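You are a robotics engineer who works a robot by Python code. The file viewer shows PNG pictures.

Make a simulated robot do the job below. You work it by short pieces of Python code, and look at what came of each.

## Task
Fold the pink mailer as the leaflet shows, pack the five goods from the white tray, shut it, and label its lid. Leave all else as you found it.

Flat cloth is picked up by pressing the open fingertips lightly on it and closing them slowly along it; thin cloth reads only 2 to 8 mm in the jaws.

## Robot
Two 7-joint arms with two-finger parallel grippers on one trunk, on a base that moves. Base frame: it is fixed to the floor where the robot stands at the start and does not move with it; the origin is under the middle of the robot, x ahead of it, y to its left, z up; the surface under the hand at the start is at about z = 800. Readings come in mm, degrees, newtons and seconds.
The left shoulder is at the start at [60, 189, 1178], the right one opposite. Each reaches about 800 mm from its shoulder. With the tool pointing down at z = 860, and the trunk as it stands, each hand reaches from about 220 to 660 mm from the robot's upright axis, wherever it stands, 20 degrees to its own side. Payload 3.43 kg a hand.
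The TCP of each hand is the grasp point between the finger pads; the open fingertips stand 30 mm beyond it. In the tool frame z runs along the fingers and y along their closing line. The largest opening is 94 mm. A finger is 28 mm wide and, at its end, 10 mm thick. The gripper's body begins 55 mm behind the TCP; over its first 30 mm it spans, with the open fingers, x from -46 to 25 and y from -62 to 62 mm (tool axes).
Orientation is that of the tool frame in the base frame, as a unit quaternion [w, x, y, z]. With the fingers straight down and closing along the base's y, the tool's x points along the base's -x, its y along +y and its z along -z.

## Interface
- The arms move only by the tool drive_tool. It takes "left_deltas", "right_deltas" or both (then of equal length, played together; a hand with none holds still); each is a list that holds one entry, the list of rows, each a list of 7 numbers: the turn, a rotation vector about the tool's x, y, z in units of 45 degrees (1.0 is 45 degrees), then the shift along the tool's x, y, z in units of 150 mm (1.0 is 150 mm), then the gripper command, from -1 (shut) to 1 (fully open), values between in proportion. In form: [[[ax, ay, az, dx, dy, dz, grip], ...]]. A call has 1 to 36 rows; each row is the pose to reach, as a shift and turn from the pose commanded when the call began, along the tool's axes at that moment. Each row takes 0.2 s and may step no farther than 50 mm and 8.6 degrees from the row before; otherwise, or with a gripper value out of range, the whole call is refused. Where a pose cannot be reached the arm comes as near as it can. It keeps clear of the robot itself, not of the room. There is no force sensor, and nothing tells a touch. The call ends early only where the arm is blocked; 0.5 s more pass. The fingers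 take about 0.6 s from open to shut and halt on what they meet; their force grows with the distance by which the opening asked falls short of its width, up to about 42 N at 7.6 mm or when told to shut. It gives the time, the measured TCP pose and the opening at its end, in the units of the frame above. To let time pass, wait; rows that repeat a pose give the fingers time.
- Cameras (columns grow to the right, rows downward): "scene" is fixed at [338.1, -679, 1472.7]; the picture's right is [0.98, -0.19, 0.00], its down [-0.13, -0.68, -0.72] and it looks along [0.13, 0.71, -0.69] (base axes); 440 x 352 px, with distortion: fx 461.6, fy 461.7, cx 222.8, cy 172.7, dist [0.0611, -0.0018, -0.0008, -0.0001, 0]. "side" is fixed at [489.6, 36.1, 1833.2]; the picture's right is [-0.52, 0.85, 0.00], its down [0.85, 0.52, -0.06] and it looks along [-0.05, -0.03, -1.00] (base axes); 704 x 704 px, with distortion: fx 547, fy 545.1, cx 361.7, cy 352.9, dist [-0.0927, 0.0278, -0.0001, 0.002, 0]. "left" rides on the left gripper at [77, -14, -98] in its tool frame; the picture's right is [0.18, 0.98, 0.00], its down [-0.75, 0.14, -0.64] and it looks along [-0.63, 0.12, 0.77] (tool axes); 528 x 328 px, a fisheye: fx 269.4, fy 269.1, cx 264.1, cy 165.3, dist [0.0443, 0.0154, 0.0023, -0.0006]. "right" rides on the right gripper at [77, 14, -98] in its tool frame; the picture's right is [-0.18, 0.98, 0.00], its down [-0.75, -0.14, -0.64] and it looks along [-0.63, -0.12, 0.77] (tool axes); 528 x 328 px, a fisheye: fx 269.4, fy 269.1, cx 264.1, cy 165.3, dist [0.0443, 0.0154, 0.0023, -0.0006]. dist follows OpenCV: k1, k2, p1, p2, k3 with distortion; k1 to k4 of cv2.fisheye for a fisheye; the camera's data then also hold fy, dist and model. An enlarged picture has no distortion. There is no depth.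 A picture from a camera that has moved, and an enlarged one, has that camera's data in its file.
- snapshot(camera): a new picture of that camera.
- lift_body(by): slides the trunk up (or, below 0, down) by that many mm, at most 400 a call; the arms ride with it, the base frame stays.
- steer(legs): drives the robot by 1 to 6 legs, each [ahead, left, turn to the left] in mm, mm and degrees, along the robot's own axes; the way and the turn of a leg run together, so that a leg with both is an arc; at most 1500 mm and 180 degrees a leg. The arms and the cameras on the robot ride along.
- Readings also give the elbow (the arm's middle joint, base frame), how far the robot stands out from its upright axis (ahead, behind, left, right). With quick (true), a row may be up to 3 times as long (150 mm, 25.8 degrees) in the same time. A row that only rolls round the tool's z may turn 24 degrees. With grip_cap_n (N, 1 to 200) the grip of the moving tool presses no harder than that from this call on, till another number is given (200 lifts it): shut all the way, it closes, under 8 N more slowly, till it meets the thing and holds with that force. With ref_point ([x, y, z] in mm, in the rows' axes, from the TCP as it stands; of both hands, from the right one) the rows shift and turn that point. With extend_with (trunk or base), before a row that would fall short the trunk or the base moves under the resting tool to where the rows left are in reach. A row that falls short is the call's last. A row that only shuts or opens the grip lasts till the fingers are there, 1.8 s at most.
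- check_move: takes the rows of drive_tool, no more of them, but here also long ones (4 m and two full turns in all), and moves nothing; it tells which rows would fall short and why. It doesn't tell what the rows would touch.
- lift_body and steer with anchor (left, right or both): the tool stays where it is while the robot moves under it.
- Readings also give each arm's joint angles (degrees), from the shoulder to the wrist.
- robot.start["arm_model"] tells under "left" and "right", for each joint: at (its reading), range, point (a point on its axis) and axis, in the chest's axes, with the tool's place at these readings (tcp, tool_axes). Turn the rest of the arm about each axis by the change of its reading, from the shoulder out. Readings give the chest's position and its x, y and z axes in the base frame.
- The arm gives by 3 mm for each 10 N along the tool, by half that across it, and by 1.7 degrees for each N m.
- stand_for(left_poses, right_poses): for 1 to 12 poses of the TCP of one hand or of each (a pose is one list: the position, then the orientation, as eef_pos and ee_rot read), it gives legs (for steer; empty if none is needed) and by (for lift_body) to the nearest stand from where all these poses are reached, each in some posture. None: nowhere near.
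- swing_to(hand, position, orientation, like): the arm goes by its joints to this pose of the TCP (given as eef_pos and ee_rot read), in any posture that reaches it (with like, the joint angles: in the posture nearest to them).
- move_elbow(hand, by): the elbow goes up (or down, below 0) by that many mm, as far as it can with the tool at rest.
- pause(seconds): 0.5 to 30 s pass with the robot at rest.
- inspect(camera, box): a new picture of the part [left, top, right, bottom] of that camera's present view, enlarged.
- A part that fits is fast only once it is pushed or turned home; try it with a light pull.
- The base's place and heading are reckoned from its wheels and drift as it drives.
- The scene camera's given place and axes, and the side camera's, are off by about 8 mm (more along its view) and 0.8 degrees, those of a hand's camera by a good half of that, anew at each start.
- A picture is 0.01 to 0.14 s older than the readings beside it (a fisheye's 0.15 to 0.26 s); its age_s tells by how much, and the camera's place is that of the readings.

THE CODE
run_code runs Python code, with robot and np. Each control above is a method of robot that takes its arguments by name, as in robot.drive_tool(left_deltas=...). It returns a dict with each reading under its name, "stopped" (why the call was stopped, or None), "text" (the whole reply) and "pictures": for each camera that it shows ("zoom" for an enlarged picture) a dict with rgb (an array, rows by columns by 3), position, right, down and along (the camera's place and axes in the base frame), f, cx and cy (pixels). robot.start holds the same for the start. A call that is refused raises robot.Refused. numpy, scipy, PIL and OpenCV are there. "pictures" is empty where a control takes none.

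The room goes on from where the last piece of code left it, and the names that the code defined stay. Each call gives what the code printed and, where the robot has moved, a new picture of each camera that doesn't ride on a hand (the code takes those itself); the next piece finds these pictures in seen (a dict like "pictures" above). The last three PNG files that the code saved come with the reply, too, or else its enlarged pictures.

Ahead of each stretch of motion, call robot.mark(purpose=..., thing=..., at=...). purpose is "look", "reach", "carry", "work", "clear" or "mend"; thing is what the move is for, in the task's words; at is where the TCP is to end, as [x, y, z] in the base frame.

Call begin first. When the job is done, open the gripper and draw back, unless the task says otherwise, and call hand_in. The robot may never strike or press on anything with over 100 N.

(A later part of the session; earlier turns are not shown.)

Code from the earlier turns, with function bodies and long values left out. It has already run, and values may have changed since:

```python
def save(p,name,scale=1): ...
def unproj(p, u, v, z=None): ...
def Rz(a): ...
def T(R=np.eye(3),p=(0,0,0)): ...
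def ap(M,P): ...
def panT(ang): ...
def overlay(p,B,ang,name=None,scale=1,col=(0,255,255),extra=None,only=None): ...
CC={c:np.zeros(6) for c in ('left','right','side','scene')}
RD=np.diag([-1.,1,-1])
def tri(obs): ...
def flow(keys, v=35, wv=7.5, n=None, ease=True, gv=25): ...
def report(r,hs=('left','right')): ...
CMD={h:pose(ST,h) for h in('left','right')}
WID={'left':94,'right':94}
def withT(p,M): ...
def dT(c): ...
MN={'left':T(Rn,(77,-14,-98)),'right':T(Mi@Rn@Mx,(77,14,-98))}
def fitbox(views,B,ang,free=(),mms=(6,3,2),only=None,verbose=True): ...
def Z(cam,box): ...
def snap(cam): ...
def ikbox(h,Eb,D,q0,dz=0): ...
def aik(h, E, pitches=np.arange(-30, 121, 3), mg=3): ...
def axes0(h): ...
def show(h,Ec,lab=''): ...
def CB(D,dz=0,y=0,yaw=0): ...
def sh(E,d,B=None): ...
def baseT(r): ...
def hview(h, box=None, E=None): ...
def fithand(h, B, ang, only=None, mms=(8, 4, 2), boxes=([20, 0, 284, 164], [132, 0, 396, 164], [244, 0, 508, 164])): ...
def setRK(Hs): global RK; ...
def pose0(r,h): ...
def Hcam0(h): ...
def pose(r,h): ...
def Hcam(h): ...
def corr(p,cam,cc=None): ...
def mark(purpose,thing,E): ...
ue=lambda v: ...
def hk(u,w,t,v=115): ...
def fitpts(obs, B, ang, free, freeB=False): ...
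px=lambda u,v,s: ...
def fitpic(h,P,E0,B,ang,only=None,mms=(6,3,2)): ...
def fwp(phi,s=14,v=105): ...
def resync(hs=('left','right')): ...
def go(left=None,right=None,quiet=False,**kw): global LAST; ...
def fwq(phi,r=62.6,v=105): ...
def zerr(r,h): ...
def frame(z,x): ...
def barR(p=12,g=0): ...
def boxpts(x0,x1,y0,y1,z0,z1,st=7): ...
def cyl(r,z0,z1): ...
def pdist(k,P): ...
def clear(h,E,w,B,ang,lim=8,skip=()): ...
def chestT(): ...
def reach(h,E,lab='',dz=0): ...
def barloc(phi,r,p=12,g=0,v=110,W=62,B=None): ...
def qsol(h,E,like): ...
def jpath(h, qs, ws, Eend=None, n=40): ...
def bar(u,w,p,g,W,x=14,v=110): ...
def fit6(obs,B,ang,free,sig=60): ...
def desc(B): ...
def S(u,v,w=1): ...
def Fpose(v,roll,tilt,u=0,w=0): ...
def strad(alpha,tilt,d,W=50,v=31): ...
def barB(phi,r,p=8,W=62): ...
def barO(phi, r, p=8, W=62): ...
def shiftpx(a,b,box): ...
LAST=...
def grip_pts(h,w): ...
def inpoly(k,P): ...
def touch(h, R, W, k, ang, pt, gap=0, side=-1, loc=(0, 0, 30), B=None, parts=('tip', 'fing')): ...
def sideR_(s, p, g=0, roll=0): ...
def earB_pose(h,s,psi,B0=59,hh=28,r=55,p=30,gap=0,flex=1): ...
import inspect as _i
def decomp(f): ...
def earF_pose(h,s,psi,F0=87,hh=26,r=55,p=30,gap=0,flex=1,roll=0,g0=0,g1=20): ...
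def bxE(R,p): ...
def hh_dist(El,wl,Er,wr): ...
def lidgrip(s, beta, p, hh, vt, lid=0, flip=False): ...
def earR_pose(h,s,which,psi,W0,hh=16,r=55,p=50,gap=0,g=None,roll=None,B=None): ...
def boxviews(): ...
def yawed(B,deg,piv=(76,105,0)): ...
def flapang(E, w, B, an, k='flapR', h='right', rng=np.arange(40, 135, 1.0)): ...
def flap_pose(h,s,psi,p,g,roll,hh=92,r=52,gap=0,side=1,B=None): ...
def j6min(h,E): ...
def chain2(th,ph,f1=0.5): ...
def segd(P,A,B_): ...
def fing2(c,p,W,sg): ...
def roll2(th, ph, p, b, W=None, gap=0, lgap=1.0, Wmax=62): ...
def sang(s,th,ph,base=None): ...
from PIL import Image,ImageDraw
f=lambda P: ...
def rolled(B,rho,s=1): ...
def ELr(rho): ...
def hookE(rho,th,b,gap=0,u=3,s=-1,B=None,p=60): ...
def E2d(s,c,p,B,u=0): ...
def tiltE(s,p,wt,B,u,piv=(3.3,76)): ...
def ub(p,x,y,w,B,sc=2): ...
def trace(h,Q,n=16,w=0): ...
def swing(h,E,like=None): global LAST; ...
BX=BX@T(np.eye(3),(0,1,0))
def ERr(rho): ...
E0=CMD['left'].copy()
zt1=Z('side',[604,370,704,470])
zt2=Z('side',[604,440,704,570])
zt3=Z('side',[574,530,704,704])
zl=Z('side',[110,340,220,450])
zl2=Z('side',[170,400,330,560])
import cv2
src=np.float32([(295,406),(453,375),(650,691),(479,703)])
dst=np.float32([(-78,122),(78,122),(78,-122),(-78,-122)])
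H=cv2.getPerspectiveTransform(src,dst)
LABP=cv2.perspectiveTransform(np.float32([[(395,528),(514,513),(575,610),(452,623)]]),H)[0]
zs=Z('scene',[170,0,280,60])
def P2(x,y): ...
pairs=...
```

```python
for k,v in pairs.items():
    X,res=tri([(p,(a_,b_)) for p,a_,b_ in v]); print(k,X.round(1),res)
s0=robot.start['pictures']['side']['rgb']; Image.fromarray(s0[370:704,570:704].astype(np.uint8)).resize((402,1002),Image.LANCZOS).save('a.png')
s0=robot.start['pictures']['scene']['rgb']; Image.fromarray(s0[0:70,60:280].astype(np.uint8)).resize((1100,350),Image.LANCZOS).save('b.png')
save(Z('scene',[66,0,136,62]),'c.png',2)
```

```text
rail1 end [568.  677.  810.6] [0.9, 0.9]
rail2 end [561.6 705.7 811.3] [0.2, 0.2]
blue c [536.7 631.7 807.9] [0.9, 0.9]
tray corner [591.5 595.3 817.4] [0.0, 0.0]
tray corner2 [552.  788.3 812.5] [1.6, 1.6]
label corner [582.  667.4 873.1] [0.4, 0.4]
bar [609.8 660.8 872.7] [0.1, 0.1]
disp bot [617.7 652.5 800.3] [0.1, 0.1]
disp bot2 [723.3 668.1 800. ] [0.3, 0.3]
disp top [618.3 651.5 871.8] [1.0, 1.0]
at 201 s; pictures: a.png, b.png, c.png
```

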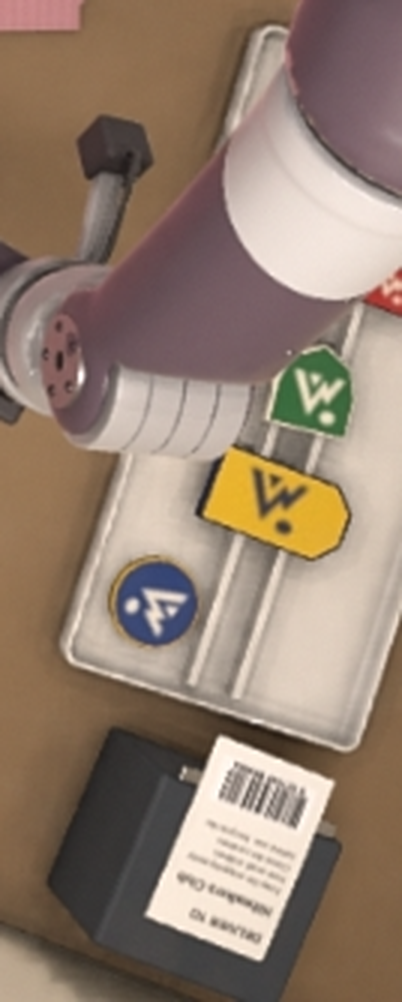

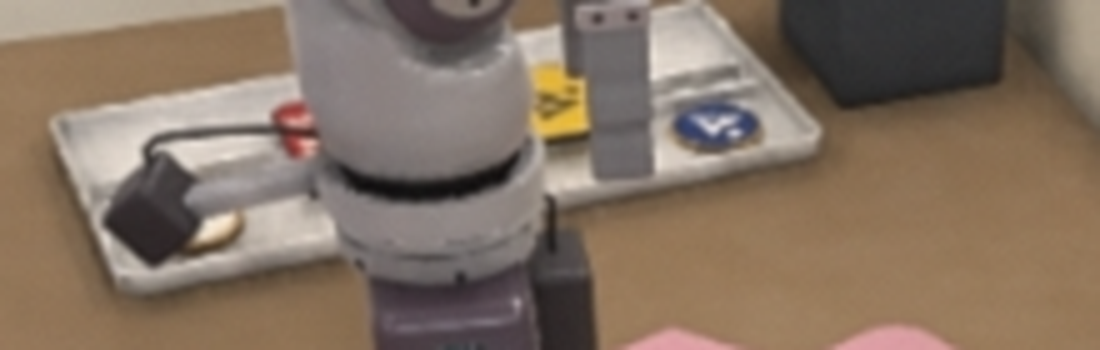

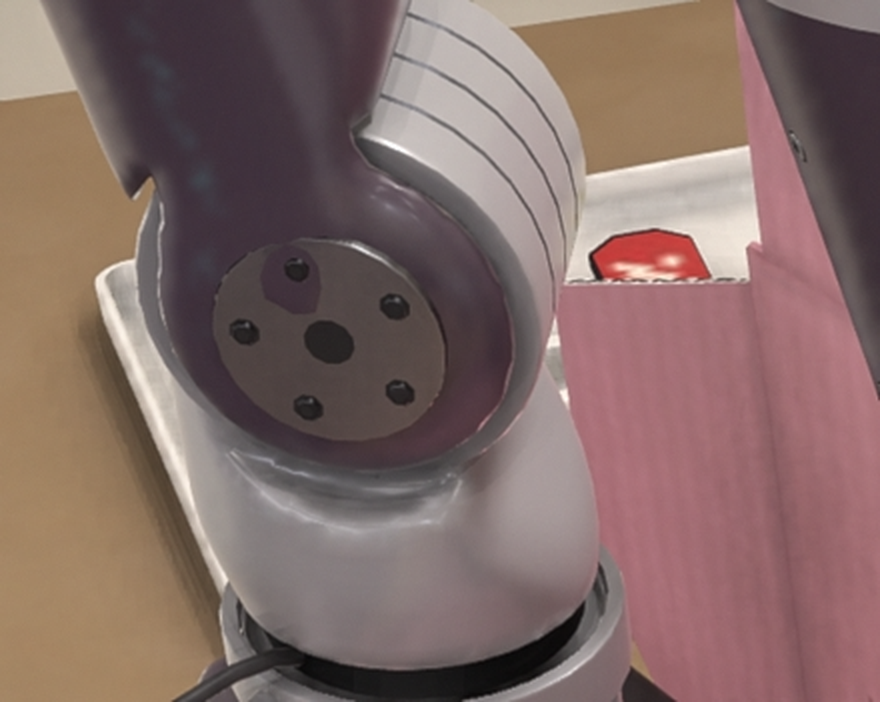

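```python
ANG=sang(1,90,180); ANG.update(back=90,lid=-1,flapR=-7,flapL=0,tuck=0)
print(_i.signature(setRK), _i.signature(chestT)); decomp(setRK); decomp(fithand)
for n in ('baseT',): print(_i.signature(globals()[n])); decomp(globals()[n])
def flappinch(s,beta,psi,B,lean=10,r=50,ht=97,back=90):
    k='flap'+('L' if s>0 else 'R'); an=dict(ANG,back=back,lid=180-beta-back); an[k]=psi
    M=B@panT(an)[k]; l=np.radians(lean)
    z=np.array([-np.cos(l),-s*np.sin(l),0]); R=frame(z,(0,s,0))
    return M@T(R,np.array([152.84+ht,s*(109.1+r),0])-30*z),an
def ik_info(h,Ec):
    o=aik(h,Ec)
    v=[x for x in o if abs(x[1][4])<100 and abs(x[1][6])<165]
    if not v: return 'x'
    x=min(v,key=lambda x:abs(x[1][5])); return '%d(%d)'%(x[1][5],len(v))
for D in (400,440,480,520):
  for cz in (1124,1184,1244,1304):
    Cc=T(np.eye(3),(0,0,cz)); Bq=T(np.eye(3),(D,0,801.5)); Ci=np.linalg.inv(Cc)
    out=[ik_info('left',Ci@flappinch(1,b_,p_,Bq)[0]) for b_,p_ in ((90,0),(90,50),(90,96),(65,96),(40,96))]
    out.append(ik_info('left',Ci@Bq@T(RD,(0,-60,36))))
    out.append(ik_info('left',Ci@Bq@T(frame((np.cos(.2),0,-np.sin(.2)),(0,1,0)),(-62,-20,100))))
    print(D,cz,out)
```

```text
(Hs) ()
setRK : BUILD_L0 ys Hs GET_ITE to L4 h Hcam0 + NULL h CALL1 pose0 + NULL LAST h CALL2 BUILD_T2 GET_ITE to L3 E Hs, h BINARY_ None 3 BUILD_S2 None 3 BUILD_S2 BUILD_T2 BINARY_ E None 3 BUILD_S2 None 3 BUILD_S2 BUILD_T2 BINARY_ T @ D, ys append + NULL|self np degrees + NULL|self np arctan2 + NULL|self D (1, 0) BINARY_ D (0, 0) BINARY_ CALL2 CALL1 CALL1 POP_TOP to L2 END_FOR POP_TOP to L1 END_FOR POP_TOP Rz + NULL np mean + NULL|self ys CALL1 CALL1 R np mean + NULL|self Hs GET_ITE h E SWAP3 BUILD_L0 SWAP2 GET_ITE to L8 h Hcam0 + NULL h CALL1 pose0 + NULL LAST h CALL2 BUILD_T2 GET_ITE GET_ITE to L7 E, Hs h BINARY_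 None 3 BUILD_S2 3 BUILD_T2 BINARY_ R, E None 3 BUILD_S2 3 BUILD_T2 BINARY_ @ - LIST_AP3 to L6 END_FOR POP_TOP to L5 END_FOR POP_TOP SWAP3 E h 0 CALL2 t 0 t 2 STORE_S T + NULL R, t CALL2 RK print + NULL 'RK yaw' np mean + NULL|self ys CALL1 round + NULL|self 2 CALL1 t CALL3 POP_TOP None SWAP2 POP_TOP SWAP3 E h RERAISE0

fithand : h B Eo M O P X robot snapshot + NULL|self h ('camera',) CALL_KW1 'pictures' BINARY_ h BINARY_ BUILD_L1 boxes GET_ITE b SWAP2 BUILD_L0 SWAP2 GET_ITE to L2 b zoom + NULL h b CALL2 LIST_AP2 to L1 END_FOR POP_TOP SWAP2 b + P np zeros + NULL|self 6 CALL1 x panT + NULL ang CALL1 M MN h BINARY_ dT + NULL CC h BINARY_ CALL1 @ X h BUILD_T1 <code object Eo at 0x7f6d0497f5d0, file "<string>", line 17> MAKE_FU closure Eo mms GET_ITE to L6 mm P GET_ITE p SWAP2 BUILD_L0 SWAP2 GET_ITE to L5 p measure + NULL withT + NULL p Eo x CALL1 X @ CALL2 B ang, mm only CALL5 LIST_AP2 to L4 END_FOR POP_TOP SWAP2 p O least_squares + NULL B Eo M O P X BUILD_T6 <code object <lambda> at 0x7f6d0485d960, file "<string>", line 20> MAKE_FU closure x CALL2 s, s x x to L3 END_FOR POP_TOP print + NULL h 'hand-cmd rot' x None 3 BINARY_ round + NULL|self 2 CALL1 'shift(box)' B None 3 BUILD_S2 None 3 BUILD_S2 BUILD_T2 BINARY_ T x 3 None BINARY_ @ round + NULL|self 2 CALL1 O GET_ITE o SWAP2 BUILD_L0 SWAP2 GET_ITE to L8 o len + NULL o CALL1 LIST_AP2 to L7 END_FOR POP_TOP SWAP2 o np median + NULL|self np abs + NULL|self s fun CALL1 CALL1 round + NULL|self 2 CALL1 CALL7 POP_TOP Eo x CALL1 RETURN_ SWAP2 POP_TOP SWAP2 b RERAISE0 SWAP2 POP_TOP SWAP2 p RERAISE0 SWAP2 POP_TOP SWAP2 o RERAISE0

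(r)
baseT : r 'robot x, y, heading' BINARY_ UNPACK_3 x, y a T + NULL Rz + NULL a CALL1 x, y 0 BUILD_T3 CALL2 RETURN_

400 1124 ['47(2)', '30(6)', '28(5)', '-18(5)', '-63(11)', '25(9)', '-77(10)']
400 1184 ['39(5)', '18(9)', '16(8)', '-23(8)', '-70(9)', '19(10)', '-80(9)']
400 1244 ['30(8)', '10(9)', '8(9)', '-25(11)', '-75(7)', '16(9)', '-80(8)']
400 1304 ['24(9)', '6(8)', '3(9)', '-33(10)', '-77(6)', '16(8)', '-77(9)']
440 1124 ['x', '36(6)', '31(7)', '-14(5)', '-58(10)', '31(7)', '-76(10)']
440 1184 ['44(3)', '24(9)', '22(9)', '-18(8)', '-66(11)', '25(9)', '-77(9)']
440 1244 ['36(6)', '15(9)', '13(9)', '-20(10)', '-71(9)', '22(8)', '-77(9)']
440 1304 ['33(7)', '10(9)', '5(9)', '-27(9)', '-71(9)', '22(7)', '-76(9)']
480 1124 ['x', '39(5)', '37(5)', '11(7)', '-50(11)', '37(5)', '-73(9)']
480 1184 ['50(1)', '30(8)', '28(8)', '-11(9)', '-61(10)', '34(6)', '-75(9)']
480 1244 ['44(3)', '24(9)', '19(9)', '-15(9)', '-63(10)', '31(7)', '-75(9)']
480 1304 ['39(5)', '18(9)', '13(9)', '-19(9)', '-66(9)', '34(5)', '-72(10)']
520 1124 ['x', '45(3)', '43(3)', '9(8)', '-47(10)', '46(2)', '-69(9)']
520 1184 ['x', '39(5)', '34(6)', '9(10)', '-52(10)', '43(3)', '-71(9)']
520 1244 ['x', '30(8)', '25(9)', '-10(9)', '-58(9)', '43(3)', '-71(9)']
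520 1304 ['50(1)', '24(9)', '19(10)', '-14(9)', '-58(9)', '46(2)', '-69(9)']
at 201 s; pictures: none, as the robot has not moved
```

```python
pl=[(sh(E0,(0,0.3,-6)),0),(sh(E0,(0,0,-3)),0),(sh(E0,(0,-0.5,-2.5)),24),(tiltE(1,94,62,BX,1,piv=(3.8,77)),30)]
Eo=bxE(RD,(-5,135,135))
pl+=flow([pl[-1],(tiltE(1,91,105,BX,1,piv=(3.3,77)),40),(Eo,60)],v=30)
mark('clear','left inner wall of the pink mailer',Eo)
go(left=pl,grip_cap_n=200)
save(Z('scene',[85,110,135,150]),'a.png',2); save(Z('side',[440,260,560,380]),'b.png'); save(snap('left'),'c.png',2)
```

```text
left box [ -4.5 135.4 135.5] err [0.5 0.4 0.5] rot [ 0.1 -0.  -0.1] w 59.8 q [-13  33  -5 131   0  21  16]
right box [   9.  -117.4   49.8] err [-0.   0.6  2.3] rot [ 0.2 -0.3  0. ] w 12.9 q [ -9  40  13 114   0  12   5]
t 204.0 chest z 1124.3 stopped None
at 204 s; pictures: scene, side, a.png, b.png, c.png
```

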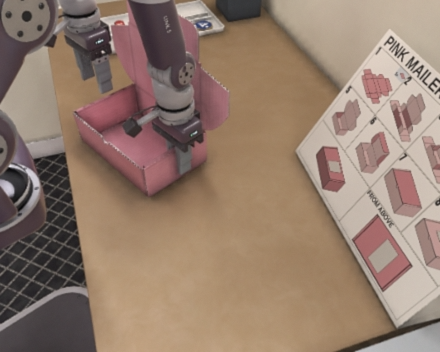

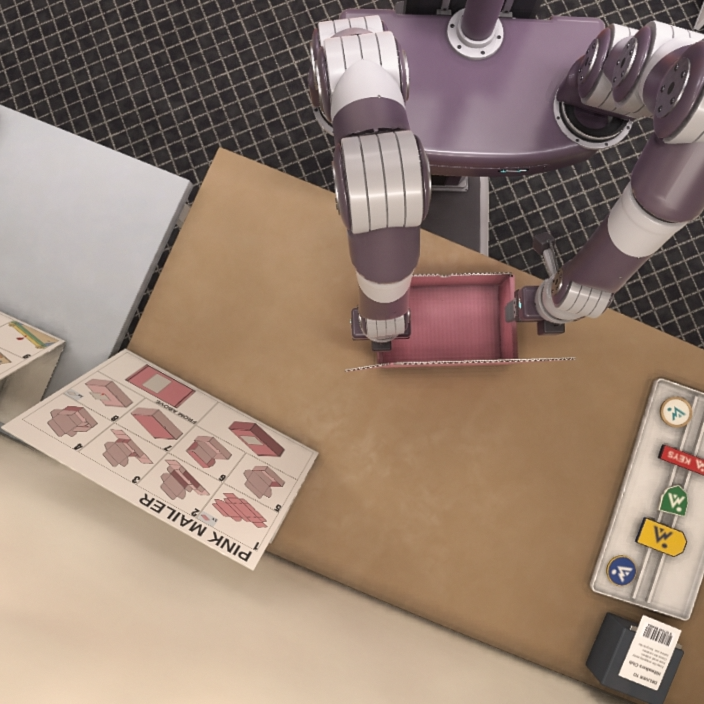

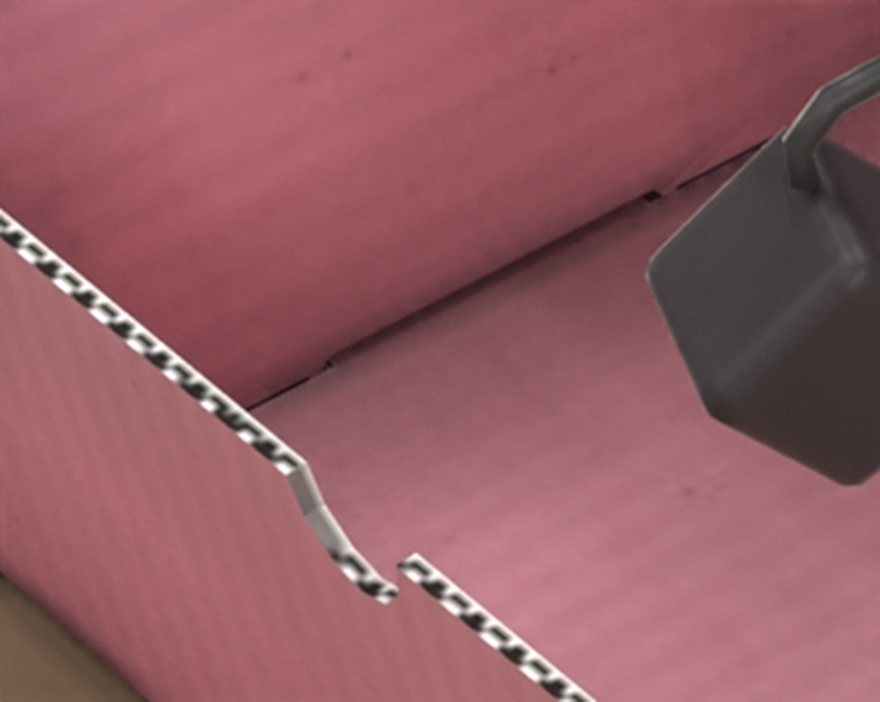

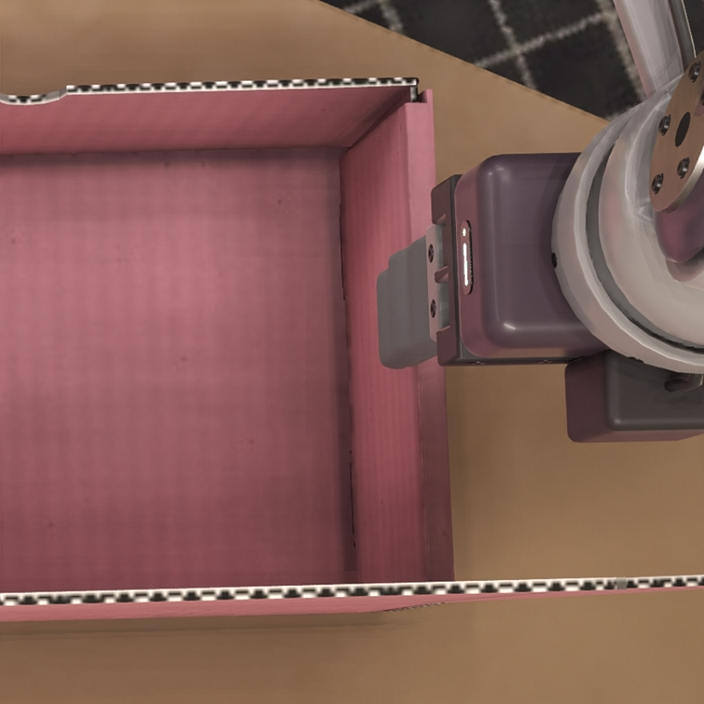

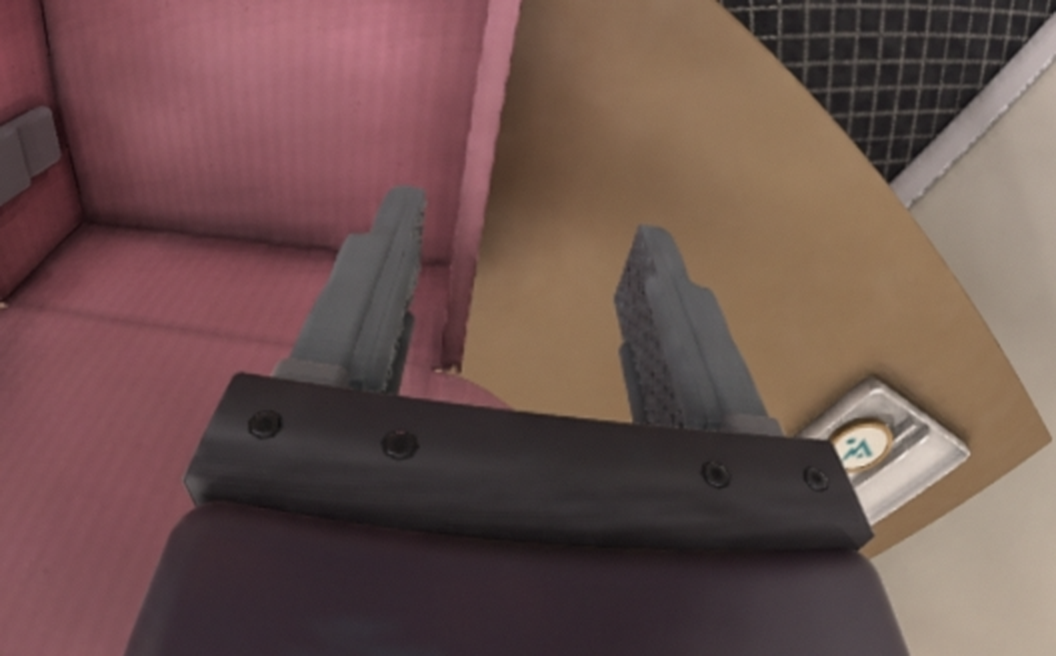

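```python
zc=Z('side',[340,130,510,300]); save(zc,'a.png')
BT=RK@baseT(LAST); print(BT.round(2)); BTi=np.linalg.inv(BT)
sc=snap('scene'); save(Z('scene',[0,150,150,352]),'b.png',2)
save(Z('side',[480,0,704,380]),'c.png')
```

```text
[[  0.87  -0.49   0.   -32.33]
 [  0.49   0.87   0.   -72.77]
 [  0.     0.     1.     0.  ]
 [  0.     0.     0.     1.  ]]
at 204 s; pictures: a.png, b.png, c.png
```

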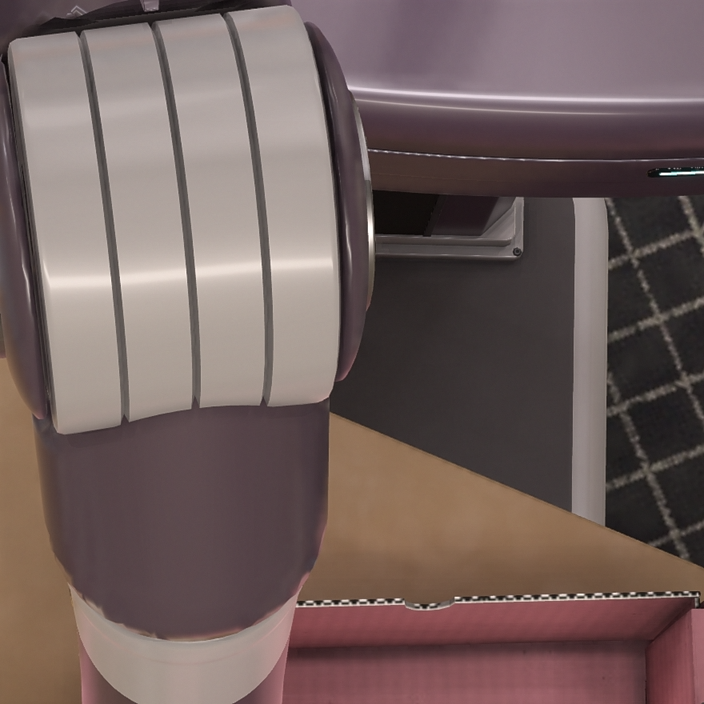

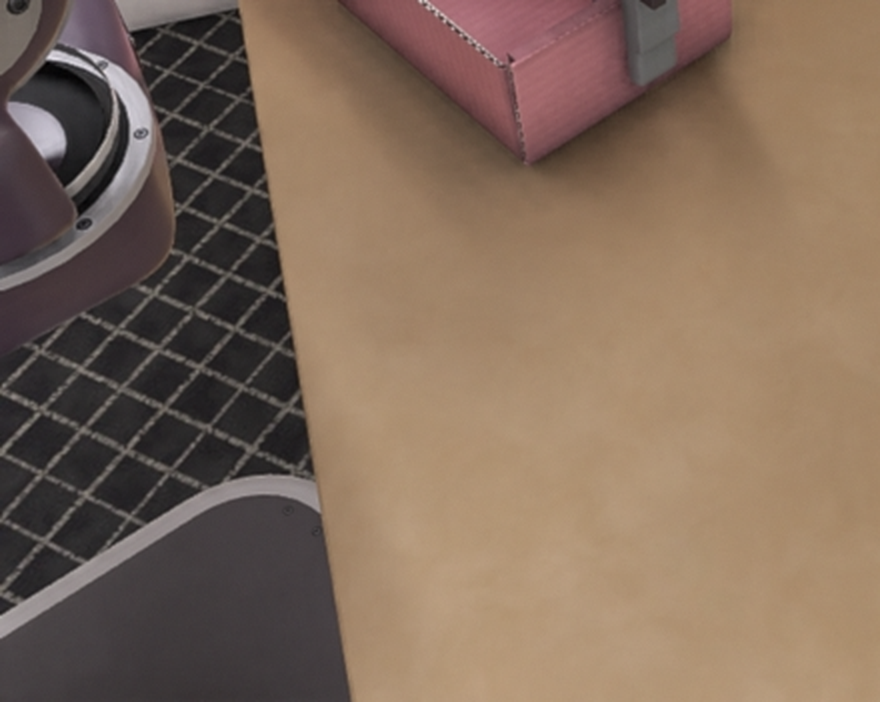

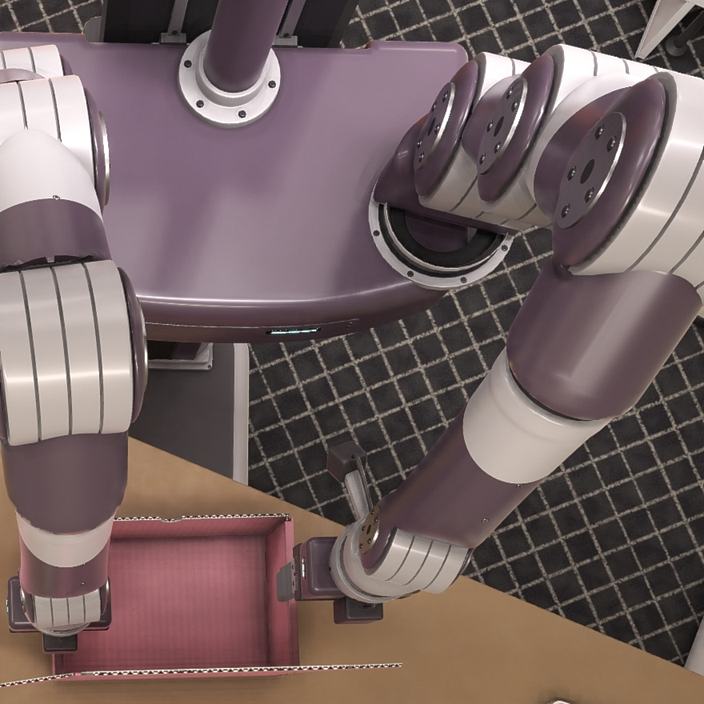

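```python
for z_ in (150,200,250): print(z_,ap(BTi,unproj(zc,521,258,z=z_)).round(), ap(BTi,unproj(zc,606,400,z=z_)).round())
zz=Z('scene',[0,150,150,352])
for z_ in (150,200,250): print(z_,ap(BTi,unproj(zz,140,239,z=z_)).round())
tgt=T(Rz(4),(1,297,0)); d=BTi@tgt; th=np.radians(4-np.degrees(np.arctan2(BT[1,0],BT[0,0])))
V=np.array([[np.sin(th)/th,-(1-np.cos(th))/th],[(1-np.cos(th))/th,np.sin(th)/th]])
leg=list(np.linalg.solve(V,d[:2,3]))+[np.degrees(th)]; print(d[:2,3],leg)
```

```text
150 [-117.  154.  150.] [ -6. 221. 150.]
200 [-98. 144. 200.] [  9. 210. 200.]
250 [-80. 135. 250.] [ 24. 198. 250.]
150 [206. 229. 150.]
200 [199. 193. 200.]
250 [192. 158. 250.]
[211.77 304.95] [np.float64(140.02752600561618), np.float64(347.2072265747141), np.float64(-25.627460652211013)]
at 204 s; pictures: 599_zoom.png
```

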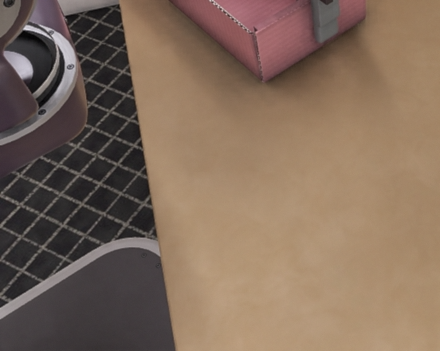

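```python
GRIPB=np.linalg.inv(pose(LAST,'right'))@BX   # box in the right hand's frame
Btar=T(Rz(4),(480,330,801.5))
mark('carry','pink mailer',Btar@np.linalg.inv(GRIPB))
old=LAST
r=robot.lift_body(by=100); LAST=r
for h in CMD: CMD[h]=T(np.eye(3),(0,0,100))@CMD[h]
report(r)
Bh=pose(LAST,'right')@GRIPB
overlay(snap('scene'),Bh,ANG,'a.png',2)
```

```text
left box [ -5.  134.4 234.6] err [-0.  -0.6 -0.4] rot [ 0.1 -0.  -0.1] w 59.8 q [-13  33  -6 131   0  21  16]
right box [  10.2 -118.5  145.9] err [ 1.2 -0.5 -1.6] rot [ 0.1 -0.1  0. ] w 12.9 q [ -9  40  13 114   0  12   6]
t 205.6 chest z 1223.0 stopped None
at 206 s; pictures: scene, side, a.png
```

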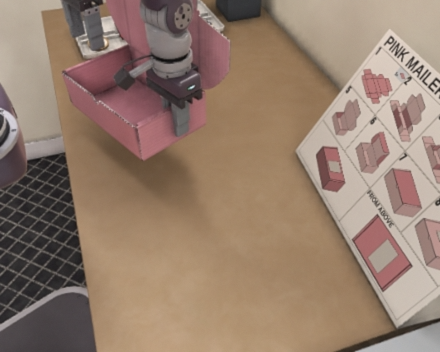

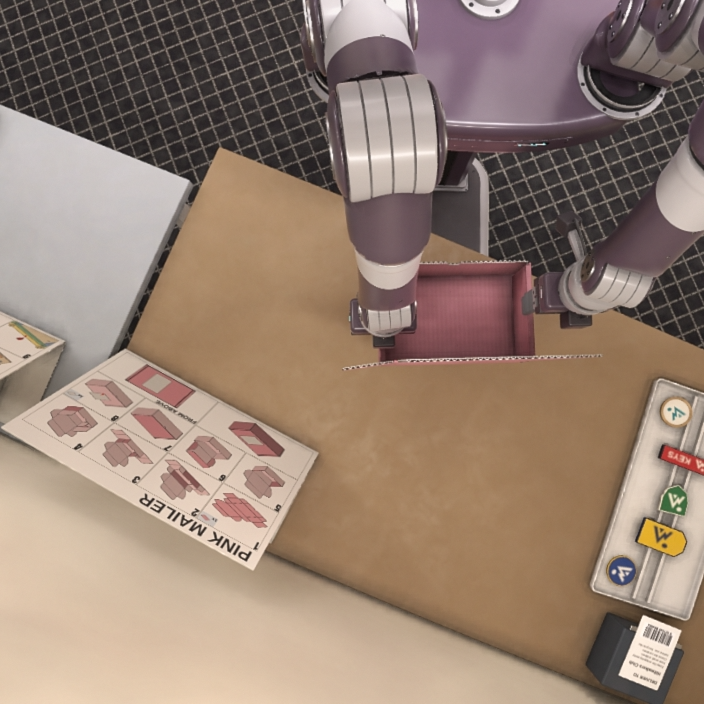

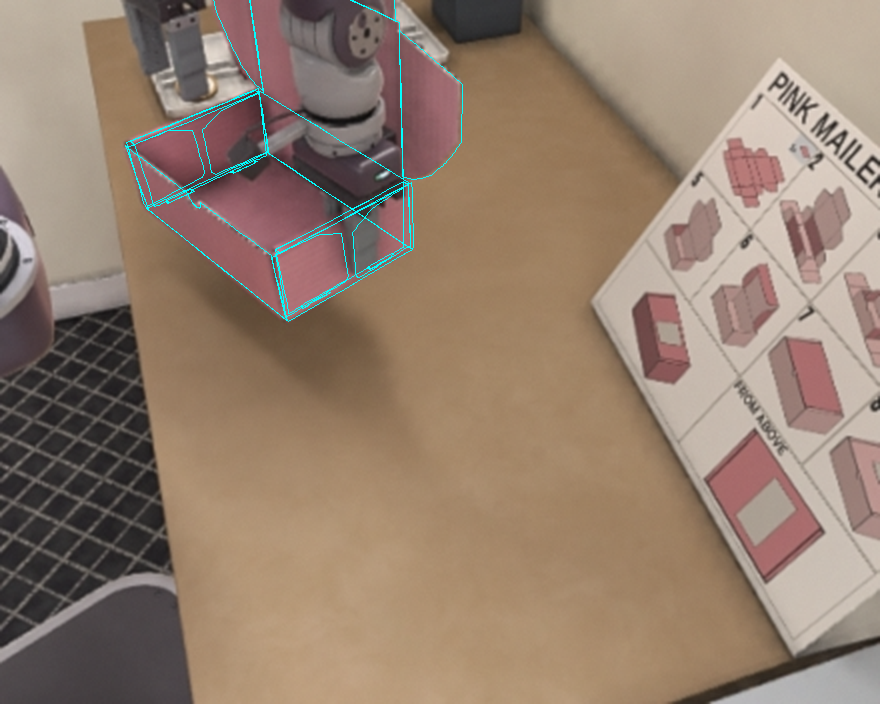

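```python
old=LAST
r=robot.steer(legs=[[float(x) for x in leg]]); LAST=r
Dm=RK@baseT(r)@np.linalg.inv(baseT(old))@np.linalg.inv(RK)
for h in CMD: CMD[h]=Dm@CMD[h]
print(r['stopped'],r['robot x, y, heading'],(RK@baseT(r))[:2].round(2)); report(r)
Bh=pose(LAST,'right')@GRIPB; print(Bh.round(2))
overlay(Z('scene',[60,0,330,216]),Bh,ANG,'a.png',2); overlay(Z('side',[380,280,640,540]),Bh,ANG,'b.png'); save(snap('left'),'c.png',2)
```

```text
stopped in leg 1: the robot was blocked (the scanner: something stands in the base's way); the commanded pose is now the measured one [-12.5, 238.9, 7.9] [[  0.99  -0.15   0.   -16.28]
 [  0.15   0.99   0.   238.56]]
left box [185.2 243.5 234.9] err [-0.3 -1.6 -0.1] rot [ 0.1 -0.1 -0.4] w 59.8 q [-13  33  -6 131   0  21  16]
right box [105.5   2.8 147. ] err [-2.5 -1.1 -0.5] rot [-0.1 -0.1 -0.3] w 12.9 q [ -9  40  13 114   0  12   6]
t 212.2 chest z 1223.2 stopped stopped in leg 1: the robot was blocked (the scanner: something stands in the base's way); the commanded pose is now the measured one
[[  0.98  -0.19   0.   370.45]
 [  0.19   0.98   0.   276.36]
 [ -0.    -0.     1.   898.42]
 [  0.     0.     0.     1.  ]]
at 212 s; pictures: scene, side, a.png, b.png, c.png
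```

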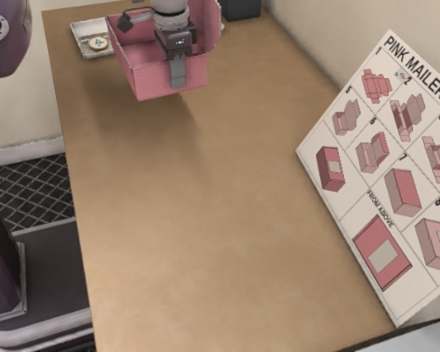

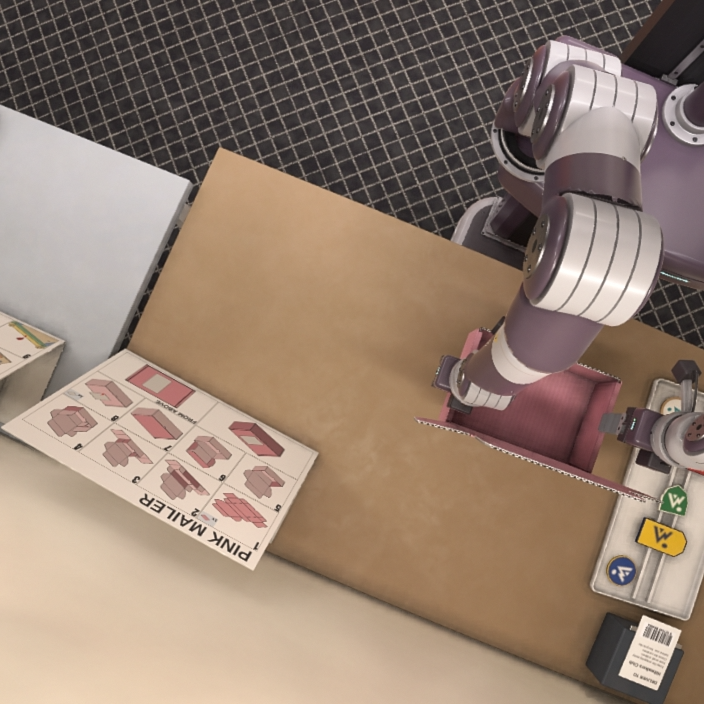

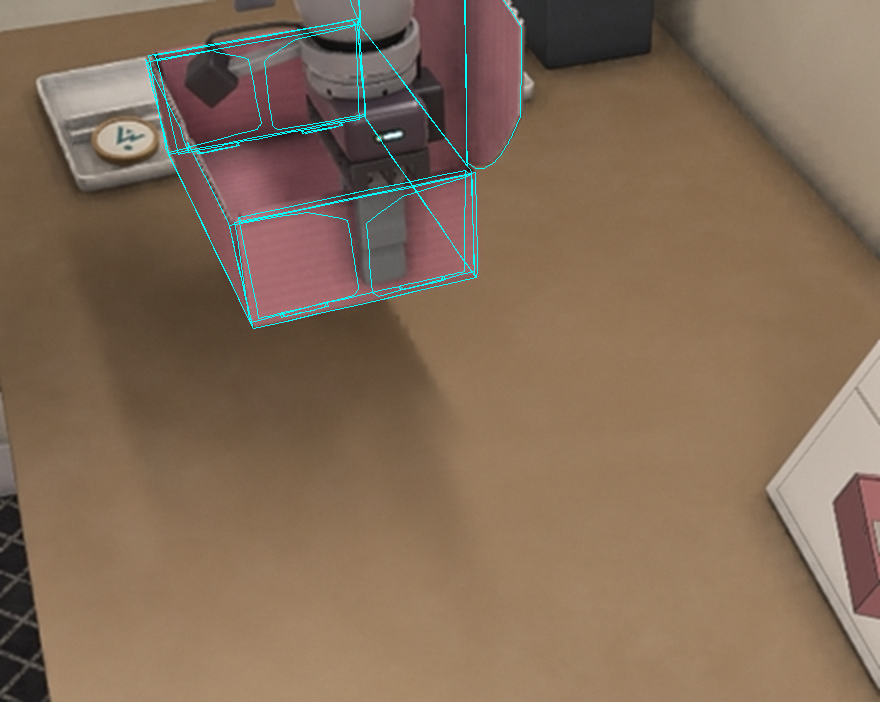

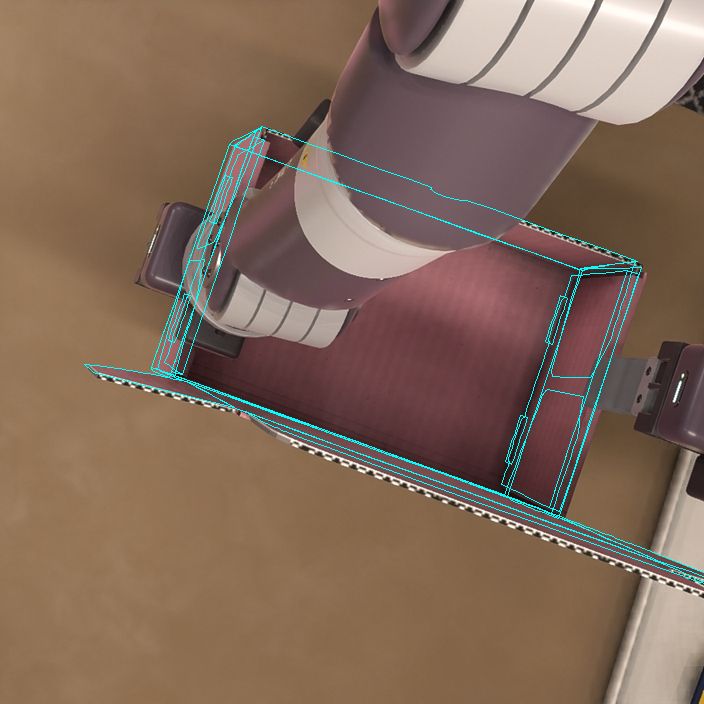

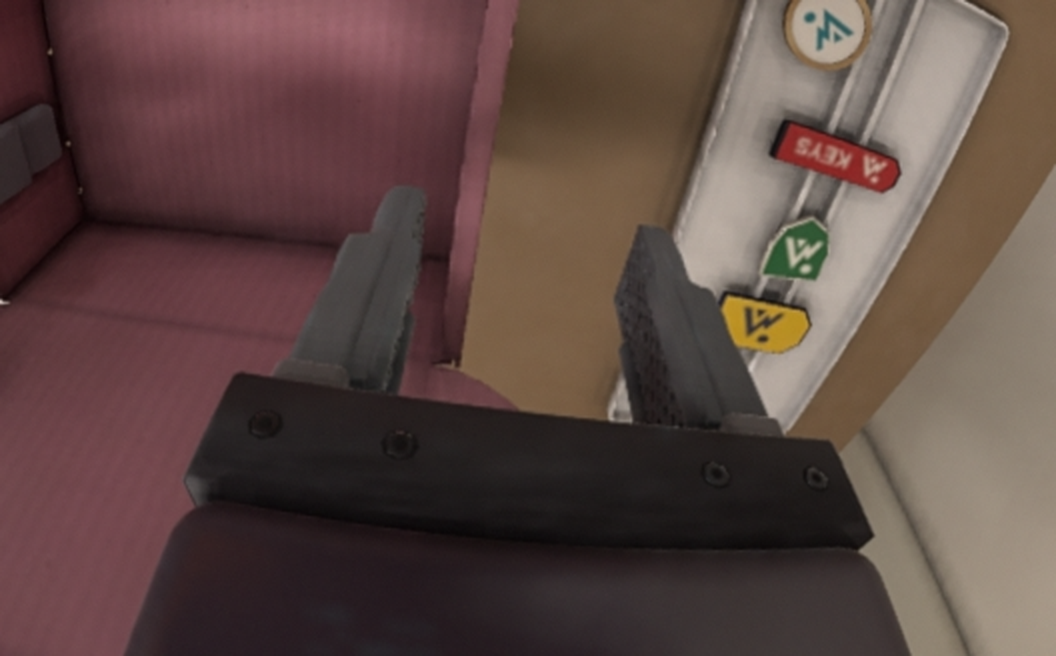

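```python
print(LAST['text'][-420:])
resync()
WID['right']=0; WID['left']=60
vv=[Z('side',[420,320,560,460]),Z('side',[520,350,680,510]),Z('scene',[90,0,240,120])]
B3,A3=fitbox(vv,Bh,ANG,free=('front','back','lid'),mms=(7,4,2))
print((B3-Bh)[:3,3].round(1),np.degrees(np.arctan2(B3[1,0],B3[0,0])-np.arctan2(Bh[1,0],Bh[0,0])))
overlay(vv[1],B3,A3,'a.png'); overlay(vv[2],B3,A3,'b.png',2)
for dz in (-100,-50,0):
  for tilt in (0,8,15):
    t_=np.radians(tilt); R=Rz(12)@frame((np.sin(t_),0,-np.cos(t_)),(-1,0,0))
    reach('left',T(R,(537-30*np.sin(t_),632,833)),'blue dz%d tilt%d'%(dz,tilt),dz=dz)
```

```text
ght_elbow: [314.0, 133.1, 1408.7]
trunk travel left (down, up): [-795.0, 195.0]
robot x, y, heading: [-12.5, 238.9, 7.9]
stands out: [448.0, 253.0, 267.0, 264.0]
chest position: [-7.8, 240.5, 1223.2]
chest axes: [[0.9909, 0.1345, -0.0018], [-0.1345, 0.9909, 0.0], [0.0018, 0.0002, 1.0]]
stopped in leg 1: the robot was blocked (the scanner: something stands in the base's way); the commanded pose is now the measured one
fit [365.03 271.48  10.94  91.04  84.91   3.15] n 134 med 0.37
[-5.4 -4.9  0. ] -0.2586998722559657
   blue dz-100 tilt0 NONE
   blue dz-100 tilt8  | pos p54..66 [  2  39 -11]>[  2  51 -11]
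   blue dz-100 tilt15  | pos p45..66 [  7  23 -16]>[  4  44 -13]
   blue dz-50 tilt0 NONE
   blue dz-50 tilt8  | pos p51..66 [  2  36 -11]>[  2  51 -11]
   blue dz-50 tilt15  | pos p42..63 [  8  20 -17]>[  4  41 -13]
   blue dz0 tilt0 NONE
   blue dz0 tilt8  | pos p48..63 [  3  33 -12]>[  2  48 -11]
   blue dz0 tilt15  | pos p42..57 [  8  20 -17]>[  5  35 -14]
at 212 s; pictures: a.png, b.png
```

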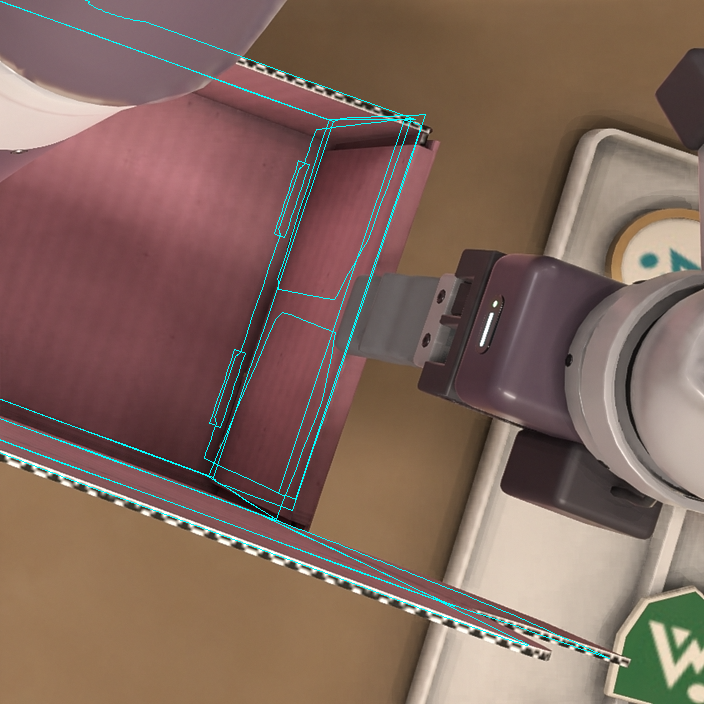

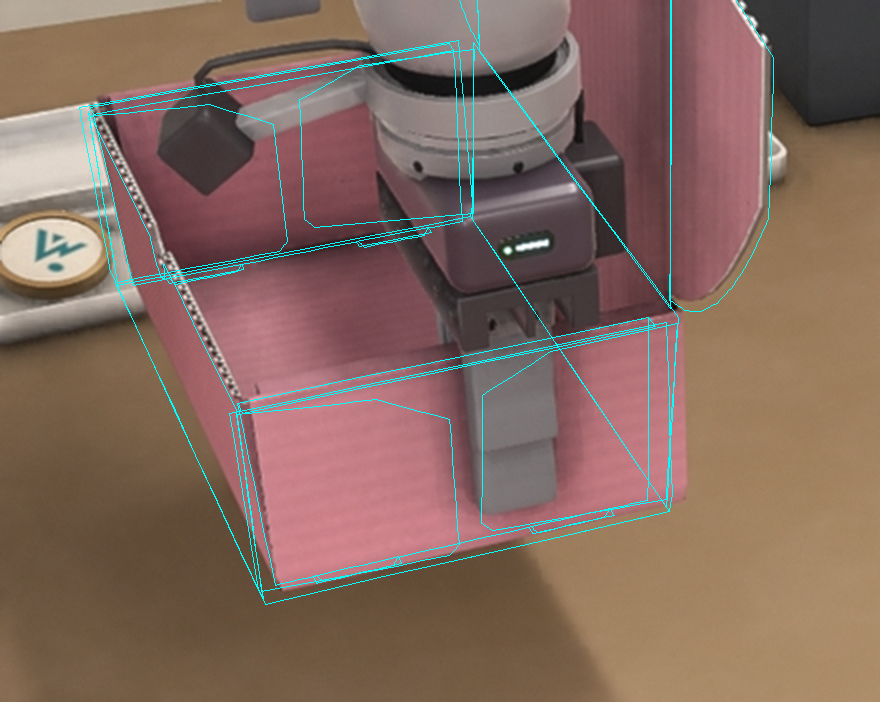

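```python
c=snap('left'); X_=MN['left']@dT(CC['left'])
Eold=T(Rz(32.57),(314.8,104,801.54))@T(sideR_(1,60,0,90),(1.4,315.1,41.6))
pc=withT(c,Eold@X_)
for xy in ((938,268),(975,430),(1030,600)):
    o,d=unproj(pc,xy[0]/2,xy[1]/2); print(xy,[ (o+d*(z_-o[2])/d[2]).round() for z_ in (0,300,600)])
Eold2=T(Rz(32.57),(315.36,103.12,801.54))@T(sideR_(1,60,0,90),(3.2,321.6,97.1)); pc2=withT(c,Eold2@X_)
print(unproj(pc2,932/2,256/2,z=0))
BT=RK@baseT(LAST); print(ap(np.linalg.inv(BT),unproj(pc,938/2,268/2,z=0)))
print(c['position'] if 'position' in c else c.keys())
z=Z('left',[380,0,528,120]); save(z,'a.png',2)
save(Z('scene',[0,0,100,352]),'b.png',2)
```

```text
(938, 268) [array([104., 795.,   0.]), array([ 90., 657., 300.]), array([ 75., 518., 600.])]
(975, 430) [array([ 168., 1153.,    0.]), array([134., 901., 300.]), array([ 99., 648., 600.])]
(1030, 600) [array([ 183., 1760.,    0.]), array([ 144., 1315.,  300.]), array([104., 869., 600.])]
[104.4  799.75   0.  ]
[201.99 532.24   0.  ]
[ 265.69  377.49 1141.43]
at 212 s; pictures: a.png, b.png
```

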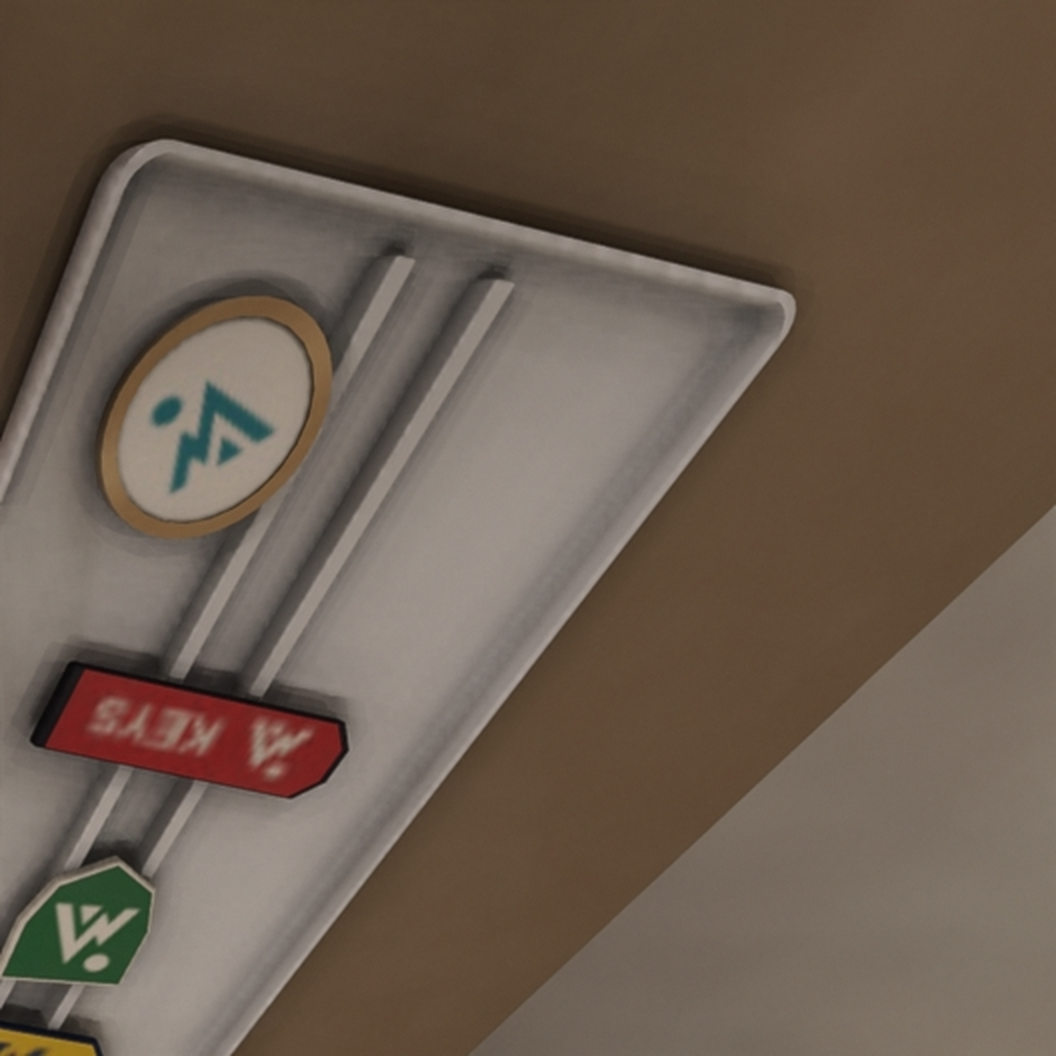

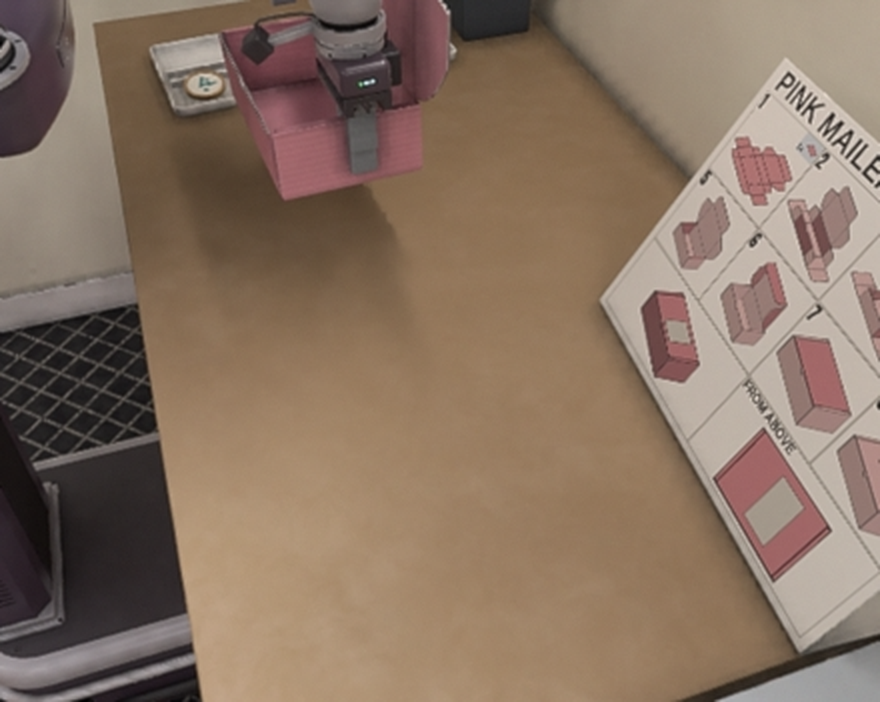

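```python
Btar=T(Rz(8.6),(492,319,801.5))
mark('carry','pink mailer',Btar@np.linalg.inv(GRIPB))
old=LAST
r=robot.steer(legs=[[35,0,0]]); LAST=r
Dm=RK@baseT(r)@np.linalg.inv(baseT(old))@np.linalg.inv(RK)
for h in CMD: CMD[h]=Dm@CMD[h]
print(r['stopped'],r['robot x, y, heading'],(RK@baseT(r))[:2].round(2)); report(r)
Bh=pose(LAST,'right')@GRIPB; print(Bh.round(2))
zs1=Z('scene',[100,10,230,114]); zs2=Z('side',[560,370,680,520])
overlay(zs1,Bh,ANG,'a.png',2,only=['sideR','front']); overlay(zs2,Bh,ANG,'b.png',only=['spineL','front','floor'])
```

```text
stopped in leg 1: the robot was blocked (the scanner: something stands in the base's way); the commanded pose is now the measured one [-12.5, 238.9, 7.9] [[  0.99  -0.15   0.   -16.28]
 [  0.15   0.99   0.   238.56]]
left box [185.3 243.6 234.9] err [ 0.2  0.1 -0.2] rot [-0.   0.1 -0.1] w 59.8 q [-13  33  -6 131   0  21  16]
right box [105.5   2.8 147. ] err [-0.7 -1.2  0.3] rot [-0. -0. -0.] w 12.9 q [ -9  40  13 114   0  12   6]
t 213.8 chest z 1223.2 stopped stopped in leg 1: the robot was blocked (the scanner: something stands in the base's way); the commanded pose is now the measured one
[[  0.98  -0.19   0.   370.45]
 [  0.19   0.98   0.   276.36]
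 [ -0.    -0.     1.   898.42]
 [  0.     0.     0.     1.  ]]
at 214 s; pictures: scene, side, a.png, b.png
```

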